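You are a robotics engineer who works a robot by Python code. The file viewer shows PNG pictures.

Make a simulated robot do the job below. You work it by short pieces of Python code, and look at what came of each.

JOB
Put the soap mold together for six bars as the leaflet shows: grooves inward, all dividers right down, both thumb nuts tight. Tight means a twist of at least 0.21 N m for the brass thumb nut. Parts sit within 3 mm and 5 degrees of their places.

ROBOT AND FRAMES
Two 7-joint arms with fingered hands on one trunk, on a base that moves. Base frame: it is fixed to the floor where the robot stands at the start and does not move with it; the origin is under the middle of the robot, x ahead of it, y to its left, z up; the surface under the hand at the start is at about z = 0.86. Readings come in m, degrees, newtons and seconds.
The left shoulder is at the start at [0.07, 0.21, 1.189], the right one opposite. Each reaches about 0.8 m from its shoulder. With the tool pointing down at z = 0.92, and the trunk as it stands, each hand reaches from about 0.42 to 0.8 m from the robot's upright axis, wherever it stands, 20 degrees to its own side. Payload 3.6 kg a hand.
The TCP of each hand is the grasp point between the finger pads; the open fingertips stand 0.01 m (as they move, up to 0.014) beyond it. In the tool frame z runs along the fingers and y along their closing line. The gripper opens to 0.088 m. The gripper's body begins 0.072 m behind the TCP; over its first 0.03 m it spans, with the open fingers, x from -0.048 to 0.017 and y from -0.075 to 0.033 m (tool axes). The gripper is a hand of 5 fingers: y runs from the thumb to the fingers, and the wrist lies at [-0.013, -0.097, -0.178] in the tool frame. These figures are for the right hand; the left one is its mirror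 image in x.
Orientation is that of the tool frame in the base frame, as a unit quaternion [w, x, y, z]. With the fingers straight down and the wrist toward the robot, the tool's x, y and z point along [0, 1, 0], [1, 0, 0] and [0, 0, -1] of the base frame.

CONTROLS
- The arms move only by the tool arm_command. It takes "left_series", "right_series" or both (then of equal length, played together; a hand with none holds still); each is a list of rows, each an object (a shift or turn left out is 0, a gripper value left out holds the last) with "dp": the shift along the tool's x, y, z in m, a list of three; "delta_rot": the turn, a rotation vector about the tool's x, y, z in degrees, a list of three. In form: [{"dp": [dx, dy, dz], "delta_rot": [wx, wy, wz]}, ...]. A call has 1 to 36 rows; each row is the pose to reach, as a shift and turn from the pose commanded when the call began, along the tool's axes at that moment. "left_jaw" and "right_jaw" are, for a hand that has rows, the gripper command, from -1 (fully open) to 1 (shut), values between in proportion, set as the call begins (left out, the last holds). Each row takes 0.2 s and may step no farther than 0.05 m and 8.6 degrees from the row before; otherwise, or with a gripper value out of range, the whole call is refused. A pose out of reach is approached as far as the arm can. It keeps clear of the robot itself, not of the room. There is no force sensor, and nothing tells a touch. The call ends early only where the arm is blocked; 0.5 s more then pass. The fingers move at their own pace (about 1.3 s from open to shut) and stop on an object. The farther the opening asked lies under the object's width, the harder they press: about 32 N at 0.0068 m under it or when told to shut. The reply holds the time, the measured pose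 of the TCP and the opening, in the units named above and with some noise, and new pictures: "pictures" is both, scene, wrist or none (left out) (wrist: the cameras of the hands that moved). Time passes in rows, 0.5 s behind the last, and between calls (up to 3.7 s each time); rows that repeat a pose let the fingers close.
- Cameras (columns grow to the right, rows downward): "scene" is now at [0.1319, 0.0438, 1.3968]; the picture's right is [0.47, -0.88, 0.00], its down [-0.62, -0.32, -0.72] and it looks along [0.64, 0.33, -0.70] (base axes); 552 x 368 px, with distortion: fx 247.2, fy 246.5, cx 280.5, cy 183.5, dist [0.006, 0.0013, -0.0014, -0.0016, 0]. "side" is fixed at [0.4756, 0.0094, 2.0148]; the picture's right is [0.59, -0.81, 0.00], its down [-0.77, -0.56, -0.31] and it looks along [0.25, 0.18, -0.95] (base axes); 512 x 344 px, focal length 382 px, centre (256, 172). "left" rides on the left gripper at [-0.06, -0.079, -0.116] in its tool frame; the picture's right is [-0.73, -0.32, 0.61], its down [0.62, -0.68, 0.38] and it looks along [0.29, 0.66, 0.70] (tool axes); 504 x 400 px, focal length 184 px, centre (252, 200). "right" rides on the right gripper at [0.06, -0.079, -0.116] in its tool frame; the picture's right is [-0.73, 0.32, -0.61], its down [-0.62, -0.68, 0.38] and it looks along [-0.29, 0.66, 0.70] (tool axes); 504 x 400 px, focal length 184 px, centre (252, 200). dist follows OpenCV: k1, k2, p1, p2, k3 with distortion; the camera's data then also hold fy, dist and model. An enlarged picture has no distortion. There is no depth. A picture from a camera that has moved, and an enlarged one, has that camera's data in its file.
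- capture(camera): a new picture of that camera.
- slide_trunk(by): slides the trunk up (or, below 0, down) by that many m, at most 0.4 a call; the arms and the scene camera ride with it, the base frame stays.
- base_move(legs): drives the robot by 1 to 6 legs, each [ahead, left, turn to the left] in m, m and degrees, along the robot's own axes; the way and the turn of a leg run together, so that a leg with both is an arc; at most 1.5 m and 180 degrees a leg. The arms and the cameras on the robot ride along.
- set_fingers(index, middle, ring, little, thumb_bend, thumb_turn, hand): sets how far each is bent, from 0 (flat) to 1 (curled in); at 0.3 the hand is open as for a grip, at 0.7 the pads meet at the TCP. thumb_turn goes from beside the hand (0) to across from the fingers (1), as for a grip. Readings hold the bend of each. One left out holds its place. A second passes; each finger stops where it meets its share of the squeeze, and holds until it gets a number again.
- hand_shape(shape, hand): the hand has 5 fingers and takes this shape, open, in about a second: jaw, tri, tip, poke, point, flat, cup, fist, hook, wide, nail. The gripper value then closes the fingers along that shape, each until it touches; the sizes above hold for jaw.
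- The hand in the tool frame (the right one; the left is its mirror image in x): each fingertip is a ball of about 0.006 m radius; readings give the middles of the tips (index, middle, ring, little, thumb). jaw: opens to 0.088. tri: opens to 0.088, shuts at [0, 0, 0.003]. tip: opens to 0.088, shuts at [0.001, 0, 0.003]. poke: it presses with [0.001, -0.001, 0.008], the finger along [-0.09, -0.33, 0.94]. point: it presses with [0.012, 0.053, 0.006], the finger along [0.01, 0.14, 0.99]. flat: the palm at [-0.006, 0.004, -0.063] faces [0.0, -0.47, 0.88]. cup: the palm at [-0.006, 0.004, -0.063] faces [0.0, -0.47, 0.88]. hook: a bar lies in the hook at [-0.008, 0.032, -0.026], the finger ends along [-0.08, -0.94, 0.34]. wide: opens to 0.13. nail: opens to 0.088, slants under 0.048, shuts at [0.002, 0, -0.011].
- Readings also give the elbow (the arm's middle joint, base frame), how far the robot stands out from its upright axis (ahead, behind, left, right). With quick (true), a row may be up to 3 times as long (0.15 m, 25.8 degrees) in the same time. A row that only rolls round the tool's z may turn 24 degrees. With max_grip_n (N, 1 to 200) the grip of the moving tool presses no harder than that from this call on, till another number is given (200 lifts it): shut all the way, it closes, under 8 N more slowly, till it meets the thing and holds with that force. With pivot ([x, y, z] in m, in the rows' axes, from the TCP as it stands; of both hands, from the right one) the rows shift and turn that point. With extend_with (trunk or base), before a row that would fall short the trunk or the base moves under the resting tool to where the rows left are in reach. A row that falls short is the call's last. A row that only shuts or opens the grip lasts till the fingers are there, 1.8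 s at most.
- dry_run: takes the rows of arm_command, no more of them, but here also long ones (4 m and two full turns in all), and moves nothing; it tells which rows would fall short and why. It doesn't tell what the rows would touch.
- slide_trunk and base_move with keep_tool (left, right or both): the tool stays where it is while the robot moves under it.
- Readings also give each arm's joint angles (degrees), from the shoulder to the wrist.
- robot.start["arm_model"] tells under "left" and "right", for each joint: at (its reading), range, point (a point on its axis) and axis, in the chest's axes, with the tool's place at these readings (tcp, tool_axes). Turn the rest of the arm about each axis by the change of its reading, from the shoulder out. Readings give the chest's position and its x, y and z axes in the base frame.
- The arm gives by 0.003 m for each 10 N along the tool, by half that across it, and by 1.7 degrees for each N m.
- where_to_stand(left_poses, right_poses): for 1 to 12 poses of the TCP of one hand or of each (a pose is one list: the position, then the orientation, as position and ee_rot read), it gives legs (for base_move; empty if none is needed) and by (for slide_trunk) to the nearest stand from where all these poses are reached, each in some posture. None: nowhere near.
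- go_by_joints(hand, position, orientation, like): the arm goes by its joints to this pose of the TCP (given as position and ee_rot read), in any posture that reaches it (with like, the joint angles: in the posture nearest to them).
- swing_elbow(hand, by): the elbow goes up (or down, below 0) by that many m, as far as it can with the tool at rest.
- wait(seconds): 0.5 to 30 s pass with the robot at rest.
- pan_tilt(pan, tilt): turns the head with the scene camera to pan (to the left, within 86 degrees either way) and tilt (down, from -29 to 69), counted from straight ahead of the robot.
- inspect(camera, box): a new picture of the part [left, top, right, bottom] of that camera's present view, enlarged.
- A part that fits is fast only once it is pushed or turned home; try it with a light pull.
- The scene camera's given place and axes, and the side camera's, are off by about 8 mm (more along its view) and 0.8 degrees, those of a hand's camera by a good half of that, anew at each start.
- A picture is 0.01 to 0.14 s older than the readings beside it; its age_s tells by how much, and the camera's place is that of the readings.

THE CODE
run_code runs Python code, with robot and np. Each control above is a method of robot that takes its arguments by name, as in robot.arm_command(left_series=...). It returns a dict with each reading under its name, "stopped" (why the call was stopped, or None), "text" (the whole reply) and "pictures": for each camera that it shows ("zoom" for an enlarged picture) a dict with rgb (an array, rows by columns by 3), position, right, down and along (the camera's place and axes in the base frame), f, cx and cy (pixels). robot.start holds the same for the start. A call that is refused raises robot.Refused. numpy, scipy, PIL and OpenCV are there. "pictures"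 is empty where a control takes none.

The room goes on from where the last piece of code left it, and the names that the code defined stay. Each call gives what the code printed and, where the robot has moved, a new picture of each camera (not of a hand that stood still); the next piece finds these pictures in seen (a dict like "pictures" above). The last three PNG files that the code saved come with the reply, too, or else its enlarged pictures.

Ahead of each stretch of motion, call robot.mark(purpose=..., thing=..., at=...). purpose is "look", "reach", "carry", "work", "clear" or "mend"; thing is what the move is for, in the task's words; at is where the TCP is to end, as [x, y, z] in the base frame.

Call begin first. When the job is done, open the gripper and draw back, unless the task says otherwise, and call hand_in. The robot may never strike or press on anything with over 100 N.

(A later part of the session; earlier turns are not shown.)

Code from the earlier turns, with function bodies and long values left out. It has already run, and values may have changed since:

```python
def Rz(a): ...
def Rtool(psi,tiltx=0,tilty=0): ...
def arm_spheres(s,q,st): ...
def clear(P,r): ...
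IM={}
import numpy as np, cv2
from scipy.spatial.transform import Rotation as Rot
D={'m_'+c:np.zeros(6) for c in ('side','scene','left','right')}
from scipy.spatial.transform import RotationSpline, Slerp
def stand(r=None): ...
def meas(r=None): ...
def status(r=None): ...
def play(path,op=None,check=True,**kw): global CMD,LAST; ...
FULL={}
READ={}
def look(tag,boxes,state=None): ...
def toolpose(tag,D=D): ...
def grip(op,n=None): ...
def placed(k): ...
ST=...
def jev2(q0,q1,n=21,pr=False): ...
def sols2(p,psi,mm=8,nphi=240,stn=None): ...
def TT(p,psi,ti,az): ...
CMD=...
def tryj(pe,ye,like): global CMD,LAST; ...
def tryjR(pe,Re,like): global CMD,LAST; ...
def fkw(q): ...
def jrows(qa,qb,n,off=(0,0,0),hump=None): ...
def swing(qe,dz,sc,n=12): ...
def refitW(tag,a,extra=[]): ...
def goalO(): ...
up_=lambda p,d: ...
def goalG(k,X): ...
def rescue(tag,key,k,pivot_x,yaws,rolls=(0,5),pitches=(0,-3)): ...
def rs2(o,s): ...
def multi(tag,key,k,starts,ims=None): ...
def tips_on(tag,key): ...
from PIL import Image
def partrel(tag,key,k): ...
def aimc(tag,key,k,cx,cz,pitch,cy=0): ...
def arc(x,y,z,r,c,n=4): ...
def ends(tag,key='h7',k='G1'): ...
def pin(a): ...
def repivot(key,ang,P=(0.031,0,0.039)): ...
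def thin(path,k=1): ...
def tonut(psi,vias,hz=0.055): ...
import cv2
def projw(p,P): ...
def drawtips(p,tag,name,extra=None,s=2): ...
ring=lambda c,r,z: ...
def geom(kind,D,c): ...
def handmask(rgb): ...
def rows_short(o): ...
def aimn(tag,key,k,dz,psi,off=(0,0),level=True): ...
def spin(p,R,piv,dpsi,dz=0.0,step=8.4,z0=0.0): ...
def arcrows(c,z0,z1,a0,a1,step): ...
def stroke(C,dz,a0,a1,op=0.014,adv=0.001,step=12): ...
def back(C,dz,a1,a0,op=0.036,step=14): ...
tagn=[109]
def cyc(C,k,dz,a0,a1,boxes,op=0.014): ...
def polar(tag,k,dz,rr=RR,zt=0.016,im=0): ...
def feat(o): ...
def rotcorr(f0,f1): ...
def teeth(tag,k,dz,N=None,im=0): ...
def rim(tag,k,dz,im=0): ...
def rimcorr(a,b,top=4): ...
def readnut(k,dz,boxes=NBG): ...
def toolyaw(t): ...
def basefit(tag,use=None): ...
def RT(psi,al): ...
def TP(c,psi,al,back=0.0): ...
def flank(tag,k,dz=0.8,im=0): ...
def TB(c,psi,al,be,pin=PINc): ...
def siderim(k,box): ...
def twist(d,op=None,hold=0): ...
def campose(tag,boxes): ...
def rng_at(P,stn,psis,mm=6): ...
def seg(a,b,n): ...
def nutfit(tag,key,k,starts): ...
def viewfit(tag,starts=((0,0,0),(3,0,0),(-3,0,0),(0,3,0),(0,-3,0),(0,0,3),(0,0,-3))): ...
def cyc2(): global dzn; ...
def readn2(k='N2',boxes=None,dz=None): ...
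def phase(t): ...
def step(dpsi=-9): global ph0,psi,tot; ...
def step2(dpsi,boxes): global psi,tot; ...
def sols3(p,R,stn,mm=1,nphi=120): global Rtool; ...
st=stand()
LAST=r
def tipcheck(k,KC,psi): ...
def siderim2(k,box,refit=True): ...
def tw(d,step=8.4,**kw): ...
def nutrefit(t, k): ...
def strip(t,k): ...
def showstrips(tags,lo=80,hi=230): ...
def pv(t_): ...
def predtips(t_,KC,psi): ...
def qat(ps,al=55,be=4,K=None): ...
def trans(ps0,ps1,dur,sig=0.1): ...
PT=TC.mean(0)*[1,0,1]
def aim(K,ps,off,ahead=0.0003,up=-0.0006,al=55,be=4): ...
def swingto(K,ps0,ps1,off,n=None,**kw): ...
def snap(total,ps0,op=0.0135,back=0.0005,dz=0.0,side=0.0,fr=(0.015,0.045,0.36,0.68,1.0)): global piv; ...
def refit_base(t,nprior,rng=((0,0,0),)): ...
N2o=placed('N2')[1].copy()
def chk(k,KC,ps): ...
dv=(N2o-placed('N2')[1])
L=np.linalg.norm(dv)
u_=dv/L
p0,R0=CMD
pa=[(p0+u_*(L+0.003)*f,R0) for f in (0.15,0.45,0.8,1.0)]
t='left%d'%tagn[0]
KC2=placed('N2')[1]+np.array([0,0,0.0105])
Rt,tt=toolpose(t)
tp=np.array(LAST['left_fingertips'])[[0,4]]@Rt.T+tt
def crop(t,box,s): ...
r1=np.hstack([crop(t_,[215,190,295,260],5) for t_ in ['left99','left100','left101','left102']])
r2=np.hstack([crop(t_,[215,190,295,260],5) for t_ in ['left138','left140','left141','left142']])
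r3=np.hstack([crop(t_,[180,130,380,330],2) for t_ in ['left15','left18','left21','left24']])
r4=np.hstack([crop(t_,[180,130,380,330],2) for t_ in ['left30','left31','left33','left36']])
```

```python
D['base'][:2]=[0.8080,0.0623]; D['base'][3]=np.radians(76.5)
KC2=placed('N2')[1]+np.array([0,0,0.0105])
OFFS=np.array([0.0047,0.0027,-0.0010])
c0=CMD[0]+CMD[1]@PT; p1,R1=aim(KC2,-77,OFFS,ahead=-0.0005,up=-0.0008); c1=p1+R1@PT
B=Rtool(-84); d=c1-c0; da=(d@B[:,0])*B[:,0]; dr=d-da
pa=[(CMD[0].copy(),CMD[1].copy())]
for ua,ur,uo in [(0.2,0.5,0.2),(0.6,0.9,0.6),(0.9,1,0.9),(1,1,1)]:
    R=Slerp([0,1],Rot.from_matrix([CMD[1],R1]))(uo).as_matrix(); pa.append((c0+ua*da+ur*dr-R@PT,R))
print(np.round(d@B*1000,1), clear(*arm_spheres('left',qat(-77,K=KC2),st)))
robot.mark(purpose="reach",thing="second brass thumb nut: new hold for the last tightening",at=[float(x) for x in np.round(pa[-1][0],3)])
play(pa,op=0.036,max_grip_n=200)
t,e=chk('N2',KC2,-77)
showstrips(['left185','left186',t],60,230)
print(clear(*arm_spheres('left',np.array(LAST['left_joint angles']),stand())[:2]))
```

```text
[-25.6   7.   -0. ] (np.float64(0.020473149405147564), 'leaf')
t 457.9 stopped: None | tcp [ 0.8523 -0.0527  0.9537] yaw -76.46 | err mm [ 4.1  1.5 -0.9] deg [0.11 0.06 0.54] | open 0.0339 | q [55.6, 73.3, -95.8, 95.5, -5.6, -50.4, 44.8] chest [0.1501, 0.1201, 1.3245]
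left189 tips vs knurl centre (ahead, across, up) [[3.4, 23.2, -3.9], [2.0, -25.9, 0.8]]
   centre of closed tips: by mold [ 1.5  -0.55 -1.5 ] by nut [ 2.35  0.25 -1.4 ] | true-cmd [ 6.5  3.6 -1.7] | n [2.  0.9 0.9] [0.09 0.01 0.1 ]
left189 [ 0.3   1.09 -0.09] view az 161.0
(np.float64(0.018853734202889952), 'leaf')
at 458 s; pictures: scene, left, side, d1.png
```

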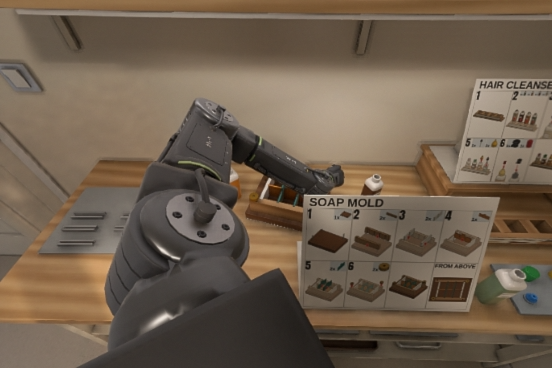

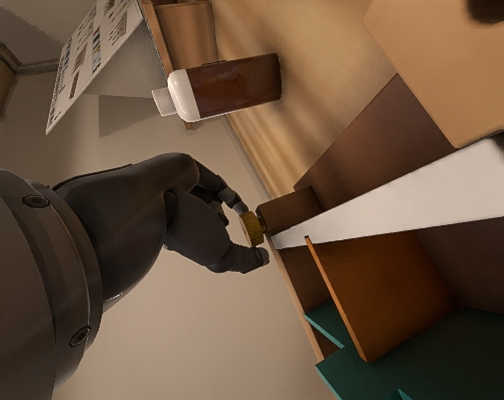

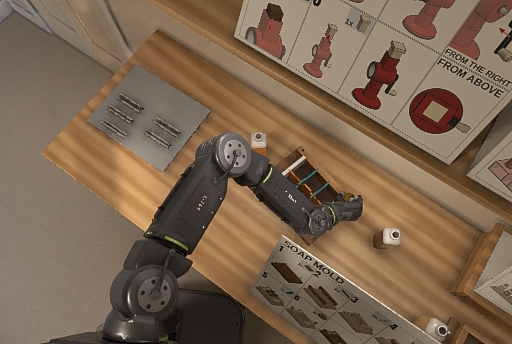

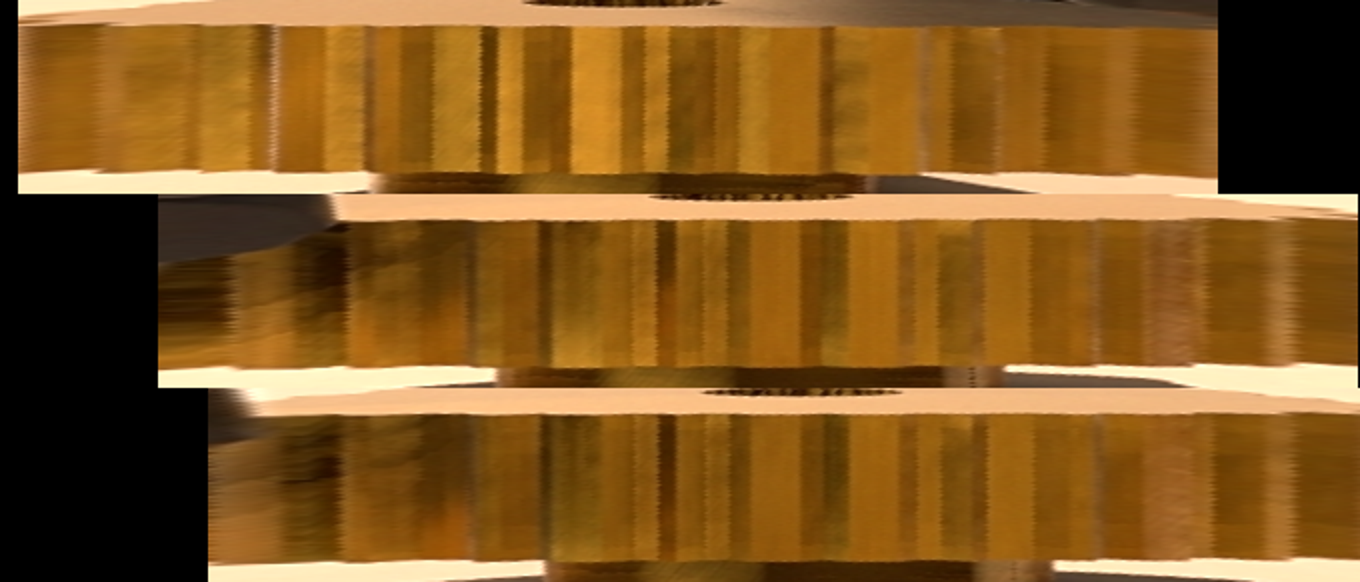

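```python
B=Rtool(-77)
play([(CMD[0]-0.0022*B[:,0]+np.array([0,0,0.0003]),CMD[1])],op=0.029)
t,e=chk('N2',KC2,-77)
def lag(t):
    Rt,tt=toolpose(t); r=READ[t]; ax=np.array(r['chest axes']); cy=np.degrees(np.arctan2(ax[0][1],ax[0][0]))
    e=Rot.from_matrix(Rt@CMD[1].T).as_rotvec(degrees=True); er=Rot.from_matrix(meas(r)[1]@CMD[1].T).as_rotvec(degrees=True)
    print('   lag by camera',np.round(e,2),'by reading',np.round(er,2),'chest yaw %.3f'%cy,'tips',r['left_fingertips'][0],r['left_fingertips'][4])
lag(t)
for t_ in ['left173','left174','left180','left181','left183','left184']:
    ax=np.array(READ[t_]['chest axes']); print(t_,'%.3f'%np.degrees(np.arctan2(ax[0][1],ax[0][0])),ax[2],READ[t_]['chest position'])
```

```text
t 458.7 stopped: None | tcp [ 0.8498 -0.0522  0.9531] yaw -76.41 | err mm [ 3.8  2.5 -1.8] deg [-0.04  0.04  0.59] | open 0.0289 | q [55.4, 73.2, -95.8, 96.0, -5.7, -50.9, 44.8] chest [0.1501, 0.1206, 1.3245]
left190 tips vs knurl centre (ahead, across, up) [[-0.3, 17.9, -3.5], [-1.6, -21.7, 0.5]]
   centre of closed tips: by mold [-1.3 -0.7 -1.9] by nut [-0.85 -0.35 -1.6 ] | true-cmd [ 5.9  3.7 -2.4] | n [2.4 2.3 0.6] [ 0.03 -0.05  0.07]
left190 [ 0.11  0.53 -0.28] view az 161.4
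   lag by camera [-0.02 -0.06  0.52] by reading [-0.04  0.04  0.59] chest yaw -59.853 tips [-0.0004, 0.0187, 0.0033] [0.0001, -0.0211, 0.0018]
left173 -59.873 [ 0.005  -0.0016  1.    ] [0.1526, 0.1197, 1.3247]
left174 -59.861 [ 0.0028 -0.0011  1.    ] [0.1511, 0.1208, 1.3241]
left180 -59.856 [ 0.0024 -0.0001  1.    ] [0.1514, 0.1207, 1.3268]
left181 -59.861 [ 0.0027 -0.0011  1.    ] [0.1522, 0.1196, 1.3266]
left183 -59.835 [ 0.0026 -0.0007  1.    ] [0.1501, 0.1202, 1.3274]
left184 -59.861 [ 0.0028 -0.0013  1.    ] [0.1518, 0.1207, 1.3265]
at 459 s; pictures: scene, left, side, d1.png
```

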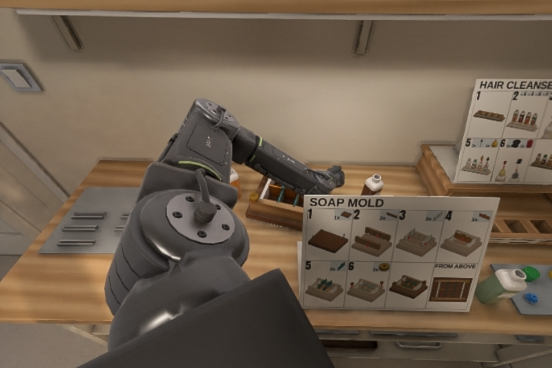

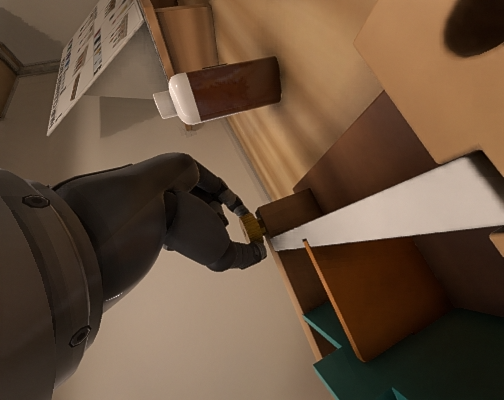

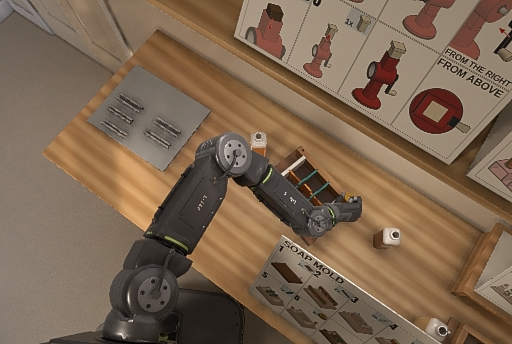

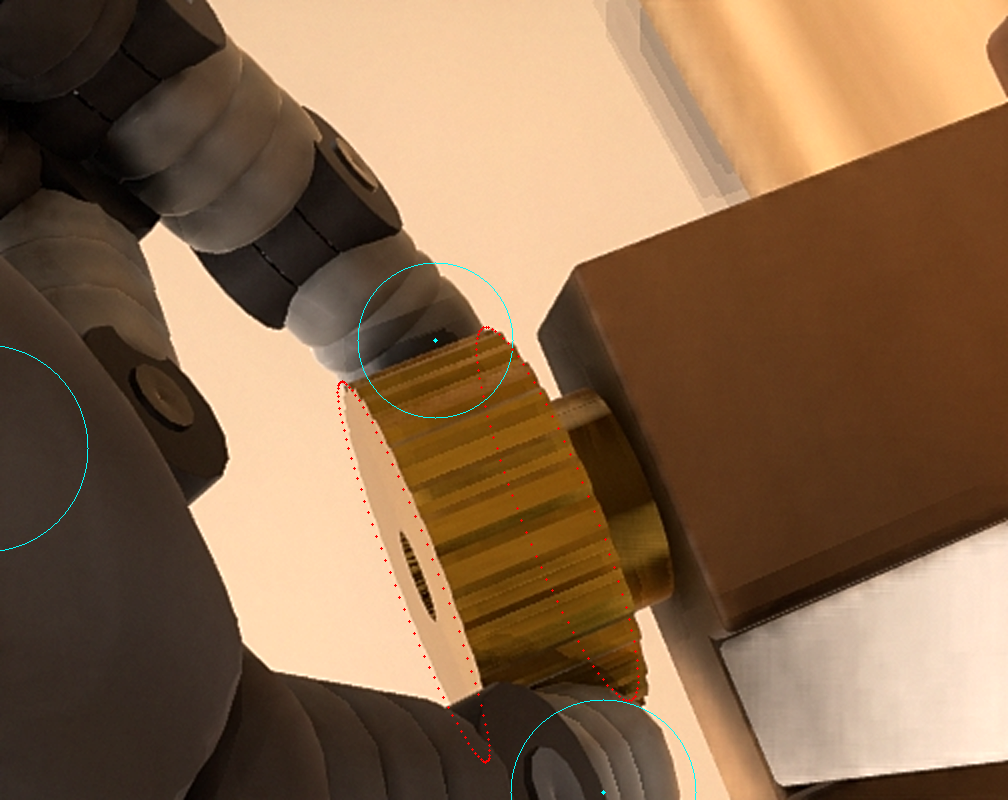

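```python
robot.mark(purpose="work",thing="second brass thumb nut: tighten",at=[float(x) for x in np.round(CMD[0],3)])
p1=CMD[0]+0.0007*B[:,0]+np.array([0,0,0.0008])
play([(p1,CMD[1]),(p1,CMD[1])],op=0.0135)
t,e=chk('N2',KC2,-77); lag(t)
showstrips(['left189','left190',t],60,230)
a=np.hstack([IM['left190'][0]['rgb'],IM[t][0]['rgb']]); Image.fromarray(np.clip(a*1.6,0,255).astype(np.uint8)).resize((a.shape[1]*3//2,a.shape[0]*3//2)).save('d2.png')
```

```text
t 459.8 stopped: None | tcp [ 0.8492 -0.0525  0.956 ] yaw -76.51 | err mm [2.5 2.  0.3] deg [0.01 0.05 0.49] | open 0.0202 | q [55.6, 73.5, -95.7, 96.3, -5.6, -50.8, 44.7] chest [0.1503, 0.1202, 1.3245]
left191 tips vs knurl centre (ahead, across, up) [[-0.3, 14.7, -2.1], [-1.7, -18.5, 1.5]]
   centre of closed tips: by mold [-1.   -0.45  0.05] by nut [-0.3   0.05  0.25] | true-cmd [ 5.6  3.4 -1.3] | n [2.6 1.6 1.6] [ 0.03 -0.15  0.06]
left191 [ 0.21  0.85 -0.22] view az 161.4
   lag by camera [-0.06 -0.06  0.48] by reading [0.01 0.05 0.49] chest yaw -59.856 tips [-0.0011, 0.0153, 0.0035] [-0.0007, -0.0181, 0.0019]
at 460 s; pictures: scene, left, side, d1.png, d2.png
```

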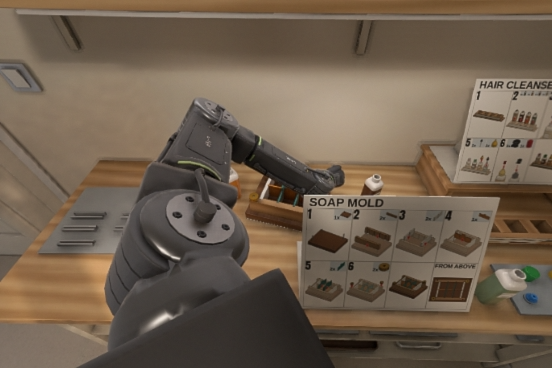

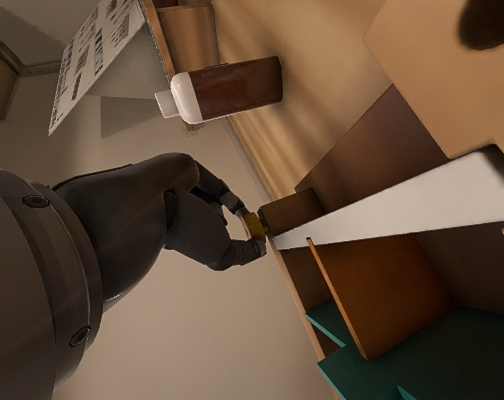

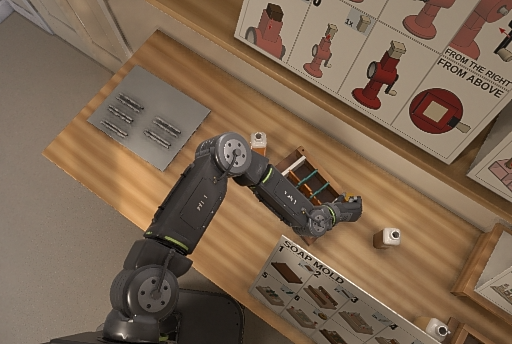

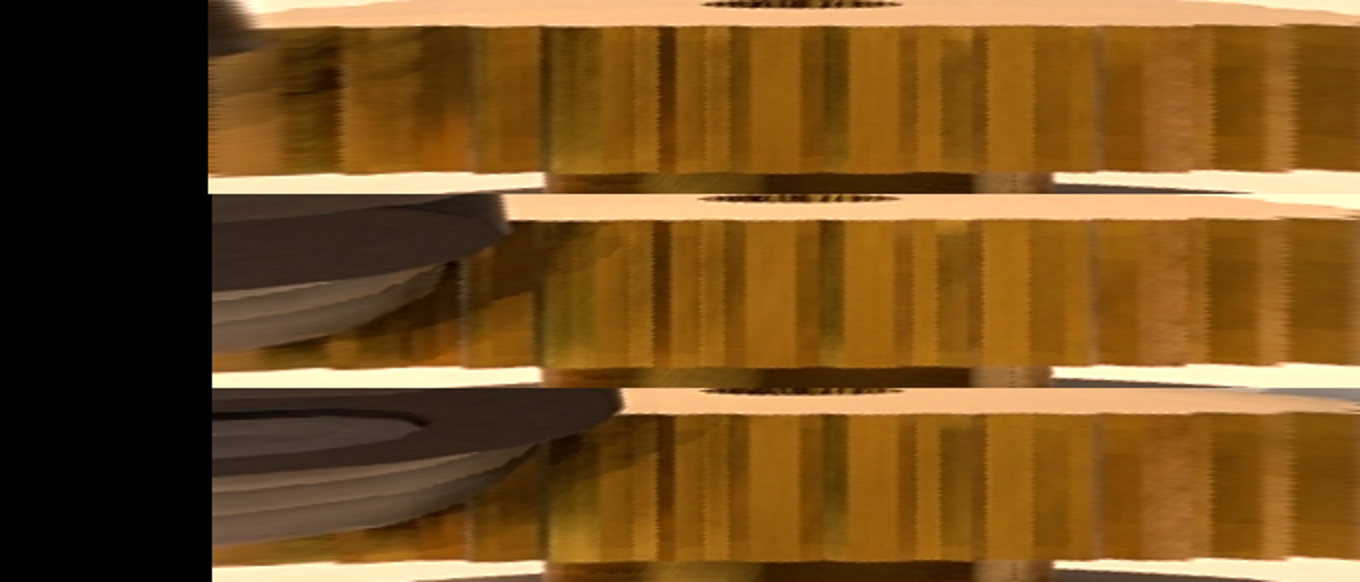

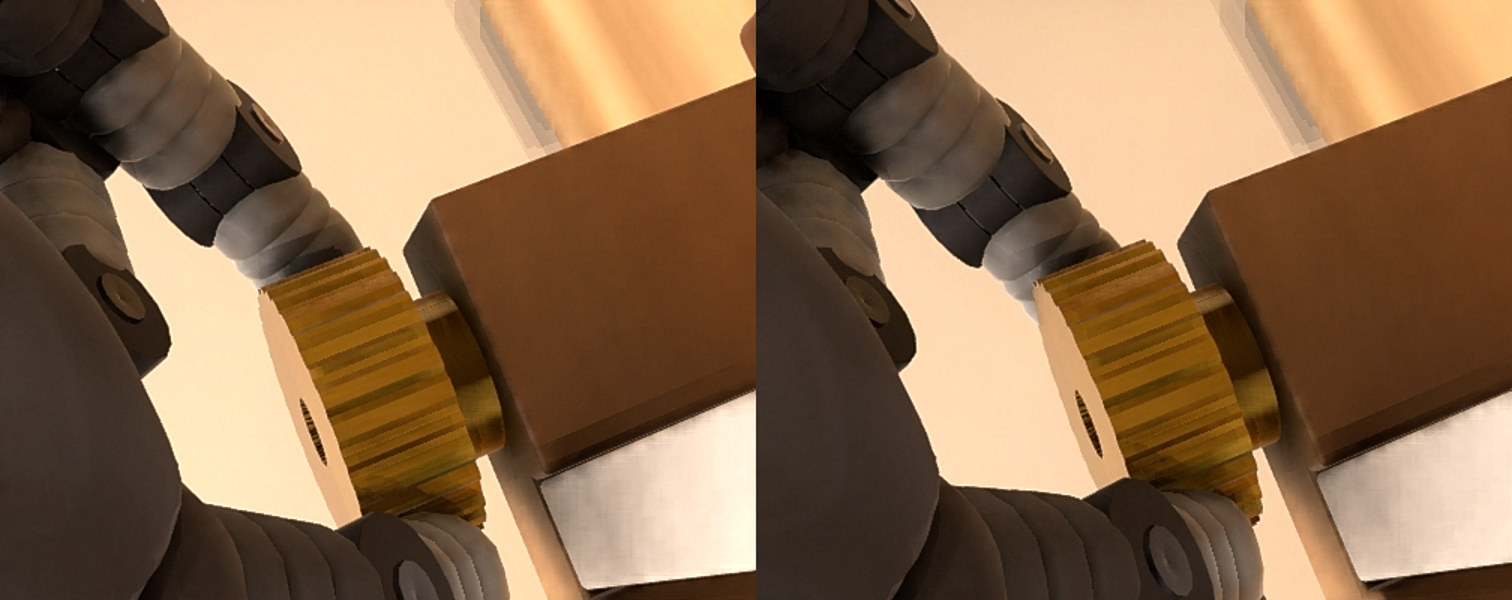

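```python
piv=KC2-np.array([0.0054,0.0031,0])
PSI=-77
def tws(d,k,KC,fr=None,shift=(0,0,0)):
    global PSI,piv
    p0,R0=CMD; n=int(np.ceil(abs(d)/7)); fr=fr or ([(i+1)/n*0.93 for i in range(n)]+[1.0])
    sh=Rtool(PSI+d)@(np.array(shift)*[1,1,-1]*1e-3)
    pa=[(piv+Rz(d*u)@(p0-piv)+sh*u,Rz(d*u)@R0) for u in fr]
    if not play(pa): return None,None
    PSI+=d; piv=piv+sh
    t,e=chk(k,KC,PSI); lag(t); return t,e
t,e=tws(-15,'N2',KC2)
showstrips(['left185','left191',t],60,230)
```

```text
t 461.2 stopped: None | tcp [ 0.8487 -0.052   0.9564] yaw -91.32 | err mm [2.  1.8 0.7] deg [ 0.17 -0.04  0.68] | open 0.0192 | q [53.3, 78.6, -95.3, 95.9, -18.1, -34.3, 47.4] chest [0.1497, 0.1205, 1.3245]
left192 tips vs knurl centre (ahead, across, up) [[-0.7, 14.9, 0.1], [-3.6, -18.0, 0.4]]
   centre of closed tips: by mold [-1.4  -1.    1.05] by nut [-0.6  -0.75  1.25] | true-cmd [ 5.2  3.9 -0.3] | n [1.  1.  0.4] [-0.08 -0.08  0.31]
left192 [ 0.08  0.82 -0.2 ] view az 146.4
   lag by camera [ 0.23 -0.15  0.69] by reading [ 0.17 -0.04  0.68] chest yaw -59.866 tips [-0.0001, 0.0159, 0.0027] [-0.0032, -0.0169, 0.0019]
at 461 s; pictures: scene, left, side, d1.png
```

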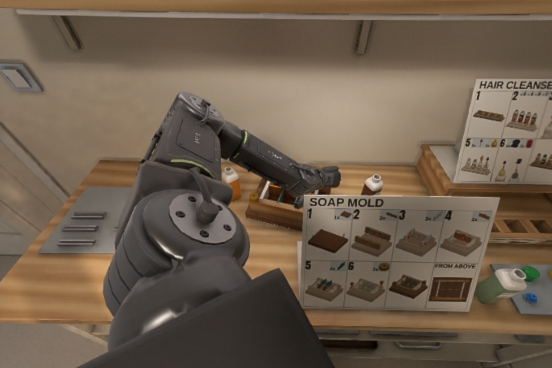

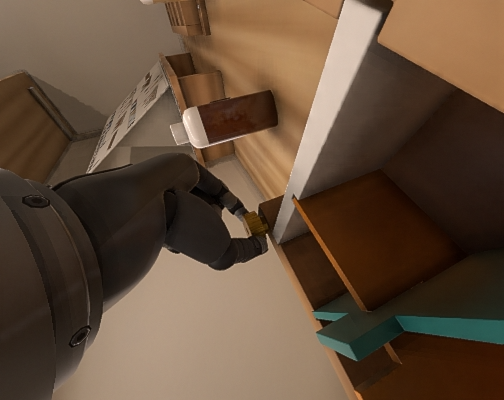

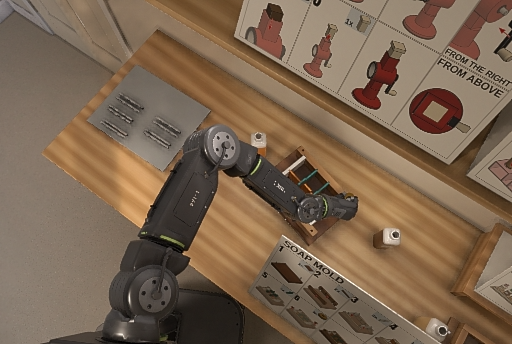

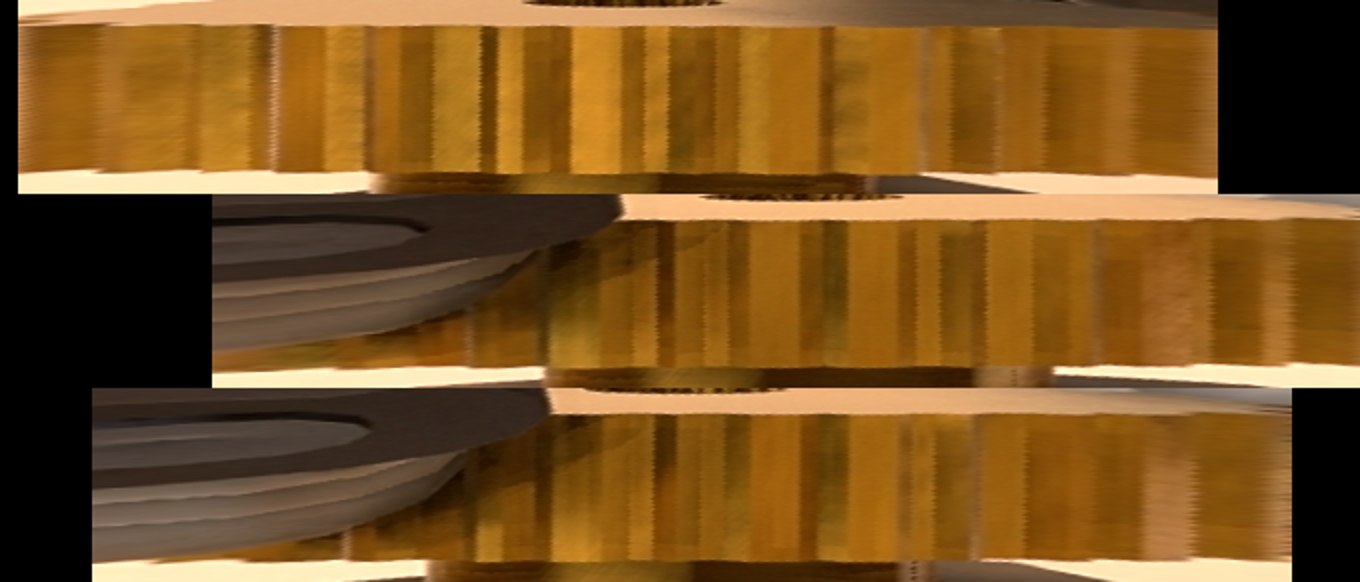

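```python
def grid(t,s=1.0):
    a=np.clip(IM[t][0]['rgb']*2.0,0,255).astype(np.uint8).copy(); a=cv2.resize(a,None,fx=s,fy=s,interpolation=cv2.INTER_CUBIC)
    st_=int(50*s)
    for x in range(0,a.shape[1],st_): a[:,x]=(a[:,x]*0.5+[0,100,100]).astype(np.uint8)
    for y in range(0,a.shape[0],st_): a[y]=(a[y]*0.5+[0,100,100]).astype(np.uint8)
    cv2.putText(a,t,(300,18),0,0.6,(255,0,0),2); return a
Image.fromarray(np.vstack([np.hstack([grid(t_) for t_ in ['left191','left192','left180']]),np.hstack([grid(t_) for t_ in ['left171','left172','left173']])])).save('d1.png')
def big(t):
    a=FULL[t]['rgb'][140:290,150:300]; a=cv2.resize(np.ascontiguousarray(a),None,fx=3.4,fy=3.4,interpolation=cv2.INTER_CUBIC); a=np.clip(a*2.2,0,255).astype(np.uint8)
    for x in range(0,a.shape[1],51): a[:,x]=(a[:,x]*0.5+[0,100,100]).astype(np.uint8)
    for y in range(0,a.shape[0],51): a[y]=(a[y]*0.5+[0,100,100]).astype(np.uint8)
    return a
Image.fromarray(np.hstack([big(t_) for t_ in ['left191','left192','left180']])).save('d2.png')
```

```text
at 461 s; pictures: d1.png, d2.png
```

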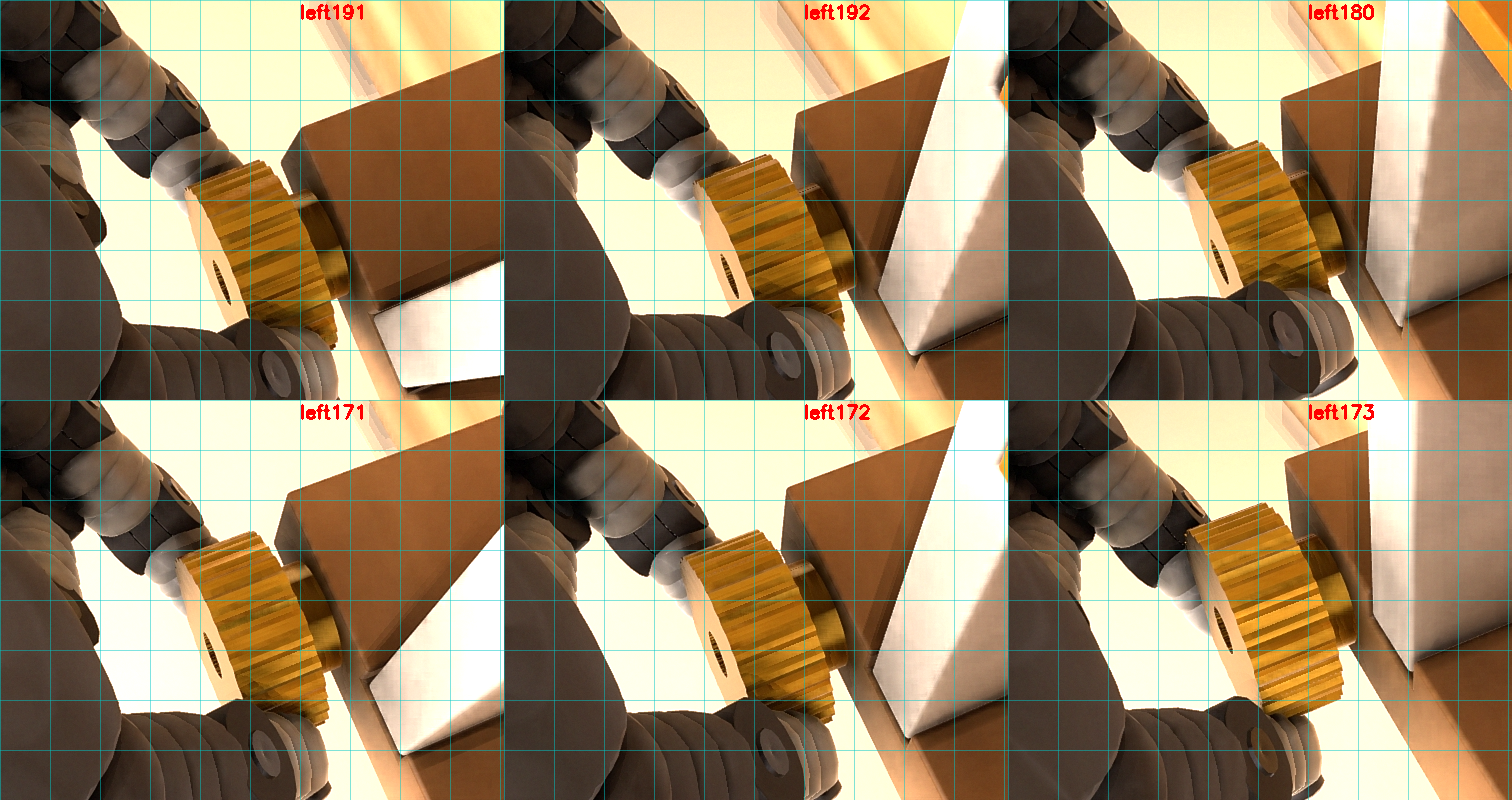

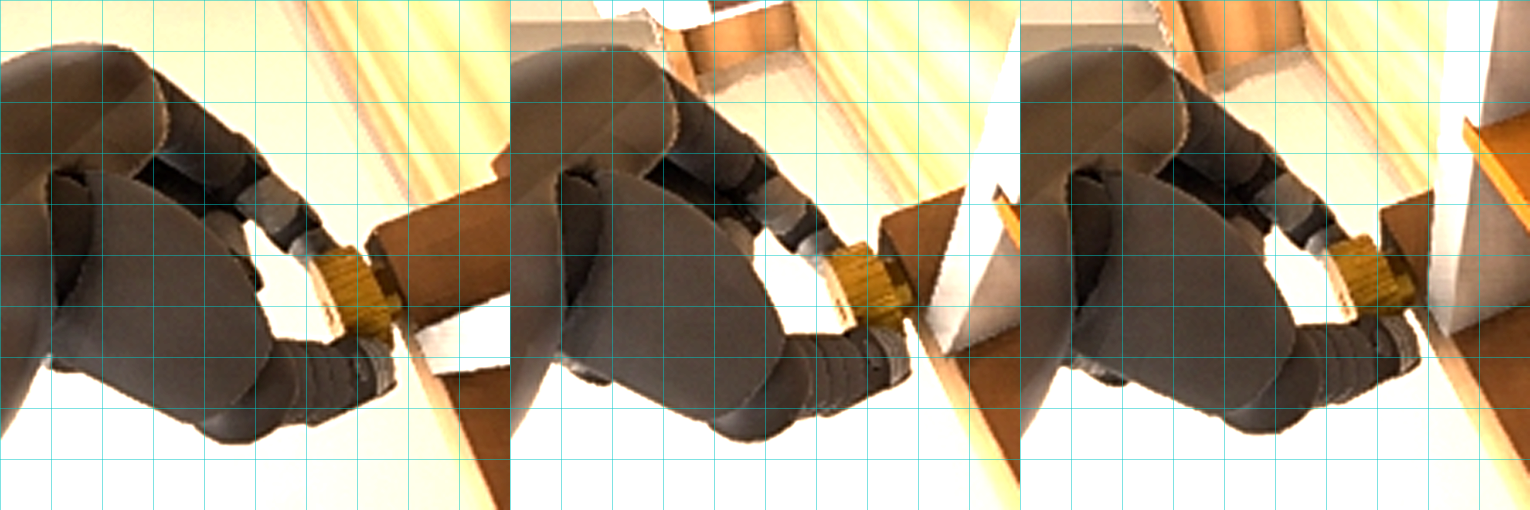

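```python
LAST=robot.wait(seconds=1.0); status()
t,e=chk('N2',KC2,PSI); lag(t)
Image.fromarray(np.hstack([grid(t_) for t_ in ['left191','left192',t]])).save('d2.png')
showstrips(['left191','left192',t],60,230)
```

```text
t 462.2 stopped: None | tcp [ 0.8487 -0.0518  0.9564] yaw -91.32 | err mm [2.  2.  0.7] deg [ 0.17 -0.04  0.68] | open 0.0191 | q [53.3, 78.6, -95.3, 96.0, -18.1, -34.3, 47.4] chest [0.1497, 0.1205, 1.3245]
left193 tips vs knurl centre (ahead, across, up) [[-0.8, 14.7, 0.1], [-3.6, -18.1, 0.4]]
   centre of closed tips: by mold [-1.4  -1.15  1.05] by nut [-0.6 -0.9  1.2] | true-cmd [ 5.2  4.  -0.3] | n [1.  1.  0.4] [-0.08 -0.08  0.29]
left193 [ 0.08  0.85 -0.19] view az 146.4
   lag by camera [ 0.21 -0.12  0.71] by reading [ 0.17 -0.04  0.68] chest yaw -59.861 tips [-0.0001, 0.0159, 0.0027] [-0.0032, -0.0169, 0.0019]
at 462 s; pictures: scene, side, d2.png, d1.png
```

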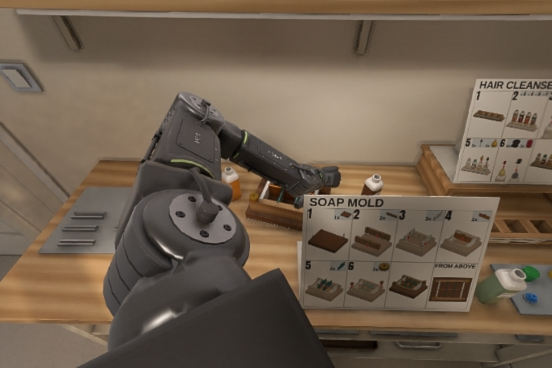

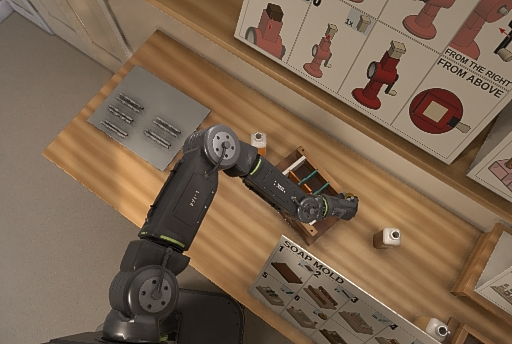

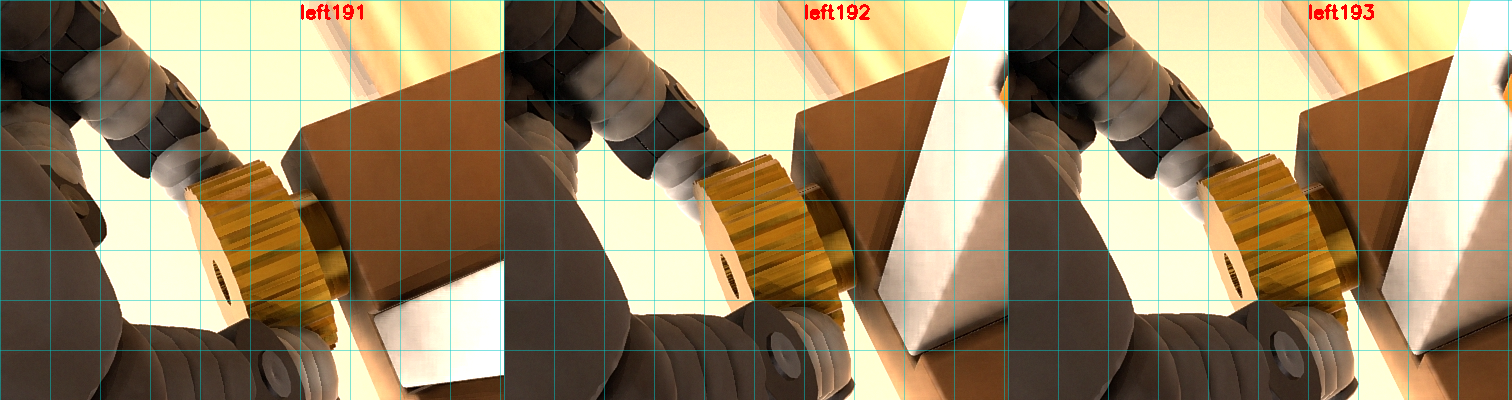

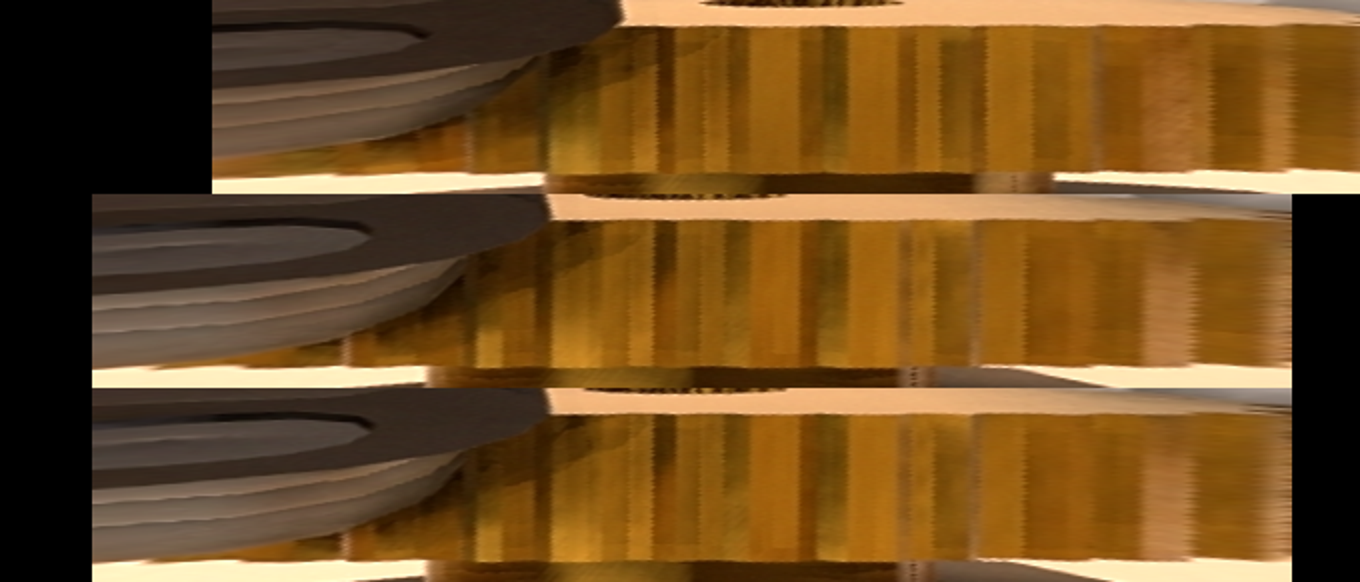

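```python
t,e=tws(-7,'N2',KC2,shift=(0.4,0,-0.5))
Image.fromarray(np.hstack([grid(t_) for t_ in ['left191','left193',t]])).save('d2.png')
showstrips(['left185','left193',t],60,230)
```

```text
t 463.1 stopped: None | tcp [ 0.8494 -0.0509  0.9553] yaw -97.94 | err mm [2.3 2.6 0.1] deg [0.14 0.03 1.06] | open 0.0192 | q [51.5, 80.1, -94.1, 94.3, -27.1, -26.7, 52.3] chest [0.1496, 0.1215, 1.3243]
left194 tips vs knurl centre (ahead, across, up) [[-0.1, 14.9, -0.7], [-3.2, -17.9, -0.3]]
   centre of closed tips: by mold [-0.9 -0.9  0.3] by nut [-0.15 -1.    0.6 ] | true-cmd [ 5.4  3.8 -0.5] | n [ 2.5  1.3 -0. ] [0.03 0.01 0.33]
left194 [-0.14  0.74 -0.32] view az 139.6
   lag by camera [ 0.28 -0.21  1.04] by reading [0.14 0.03 1.06] chest yaw -59.861 tips [-0.0001, 0.0159, 0.0027] [-0.0032, -0.0169, 0.0019]
at 463 s; pictures: scene, left, side, d2.png, d1.png
```

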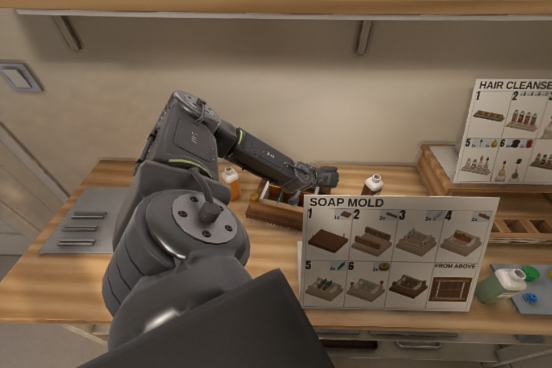

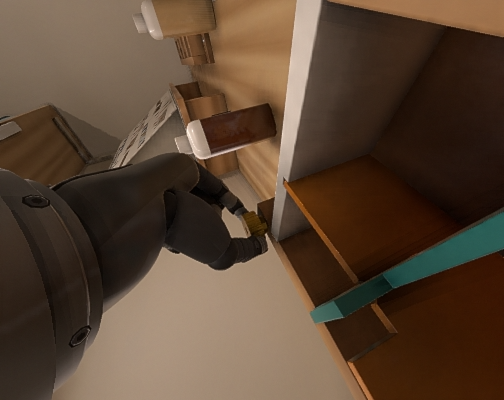

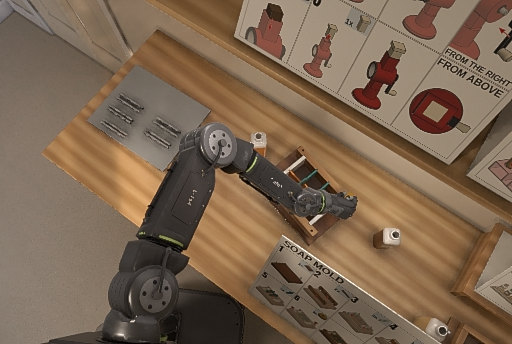

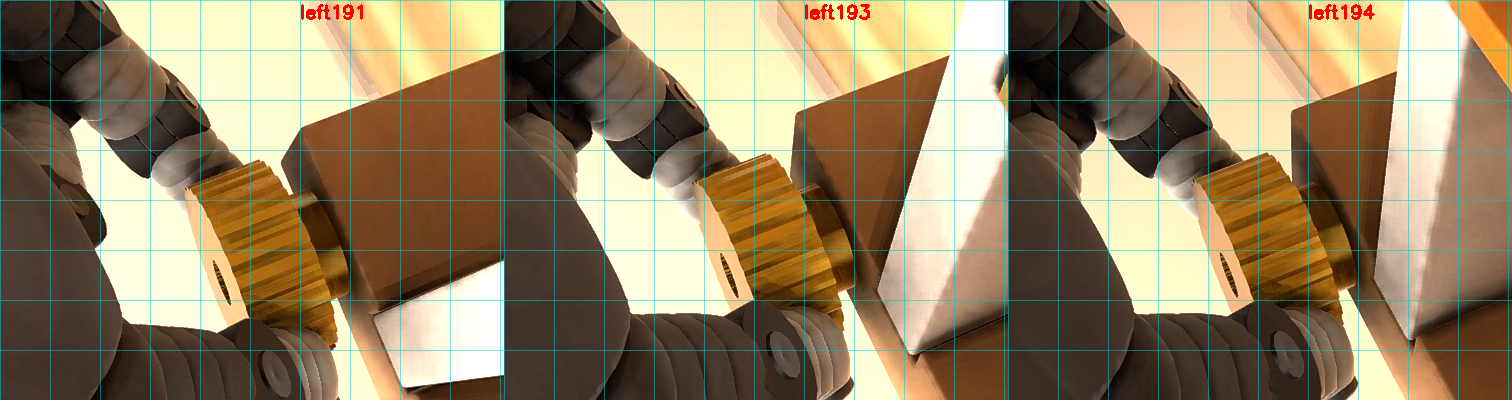

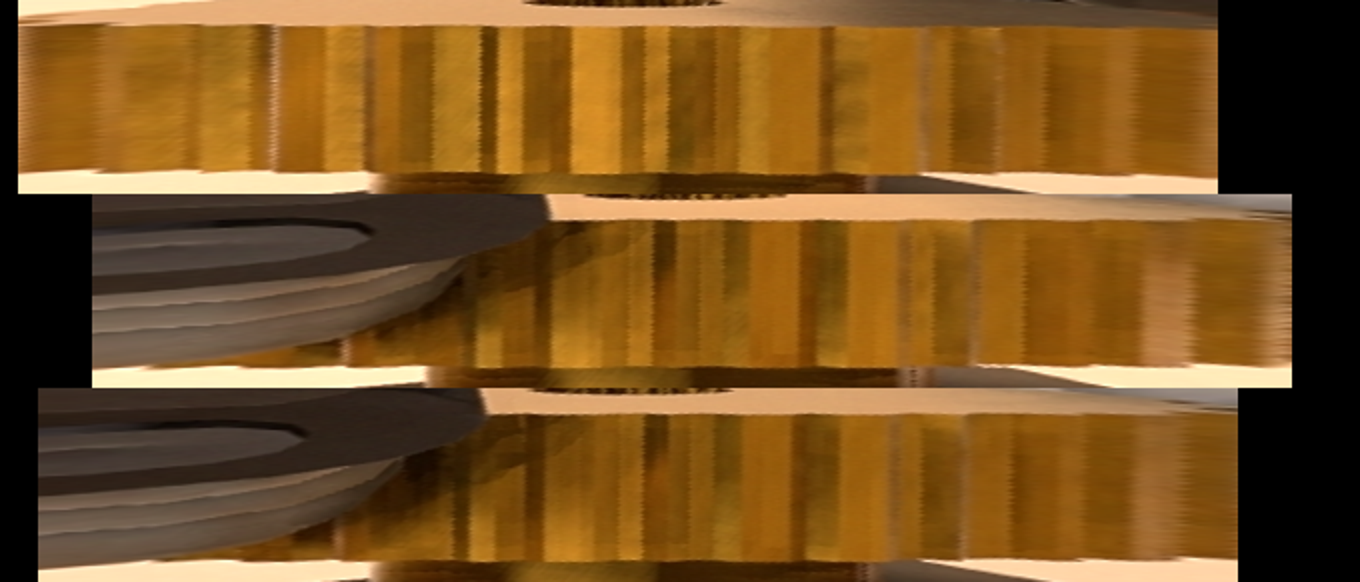

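```python
for t_ in ['left171','left172','left173','left180','left187','left191','left192','left194']: print(t_,READ[t_]['left_bend'],READ[t_]['left_opening'],READ[t_]['left_fingertips'][1])
grip(0.0)
t,e=chk('N2',KC2,PSI); lag(t); print(LAST['left_bend'],LAST['left_fingertips'][1])
Image.fromarray(np.hstack([grid(t_) for t_ in ['left191','left194',t]])).save('d2.png')
showstrips(['left185','left194',t],60,230)
```

```text
left171 [0.61, 0.98, 0.98, 1.0, 0.6, 1.0] 0.0199 [0.0071, -0.0034, -0.046]
left172 [0.61, 1.0, 1.0, 1.0, 0.59, 1.0] 0.0192 [0.0078, -0.0021, -0.0491]
left173 [0.64, 1.0, 1.0, 1.0, 0.6, 1.0] 0.0176 [0.0078, -0.0021, -0.0491]
left180 [0.58, 1.0, 1.0, 1.0, 0.6, 0.99] 0.0185 [0.0067, -0.0034, -0.0485]
left187 [0.63, 0.98, 0.99, 1.0, 0.57, 1.0] 0.0228 [0.007, -0.0032, -0.0462]
left191 [0.62, 0.96, 0.97, 0.98, 0.58, 1.0] 0.0202 [0.0065, -0.0027, -0.0425]
left192 [0.61, 1.0, 1.0, 1.0, 0.58, 1.0] 0.0192 [0.0068, -0.0025, -0.0484]
left194 [0.6, 1.0, 1.0, 1.0, 0.58, 1.0] 0.0192 [0.0068, -0.0025, -0.0484]
t 463.7 stopped: None | tcp [ 0.8486 -0.0492  0.9556] yaw -97.74 | err mm [1.5 4.3 0.4] deg [0.05 0.18 1.27] | open 0.0196 | q [51.4, 80.1, -94.1, 94.2, -27.3, -26.7, 52.5] chest [0.1496, 0.1215, 1.3261]
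left195 tips vs knurl centre (ahead, across, up) [[0.4, 15.0, -1.2], [-3.2, -18.1, 0.3]]
   centre of closed tips: by mold [-1.2  -2.2   0.05] by nut [-0.4  -2.25  0.35] | true-cmd [ 5.3  5.1 -0.7] | n [ 1.9  2.1 -0.1] [ 0.08 -0.09  0.25]
left195 [-0.1   0.84 -0.27] view az 139.3
   lag by camera [ 0.19 -0.13  1.08] by reading [0.05 0.18 1.27] chest yaw -59.848 tips [0.0002, 0.0173, 0.0035] [-0.0023, -0.0159, 0.0016]
[0.59, 1.0, 1.0, 1.0, 0.58, 1.0] [0.0068, -0.0025, -0.0484]
at 464 s; pictures: scene, side, d2.png, d1.png
```

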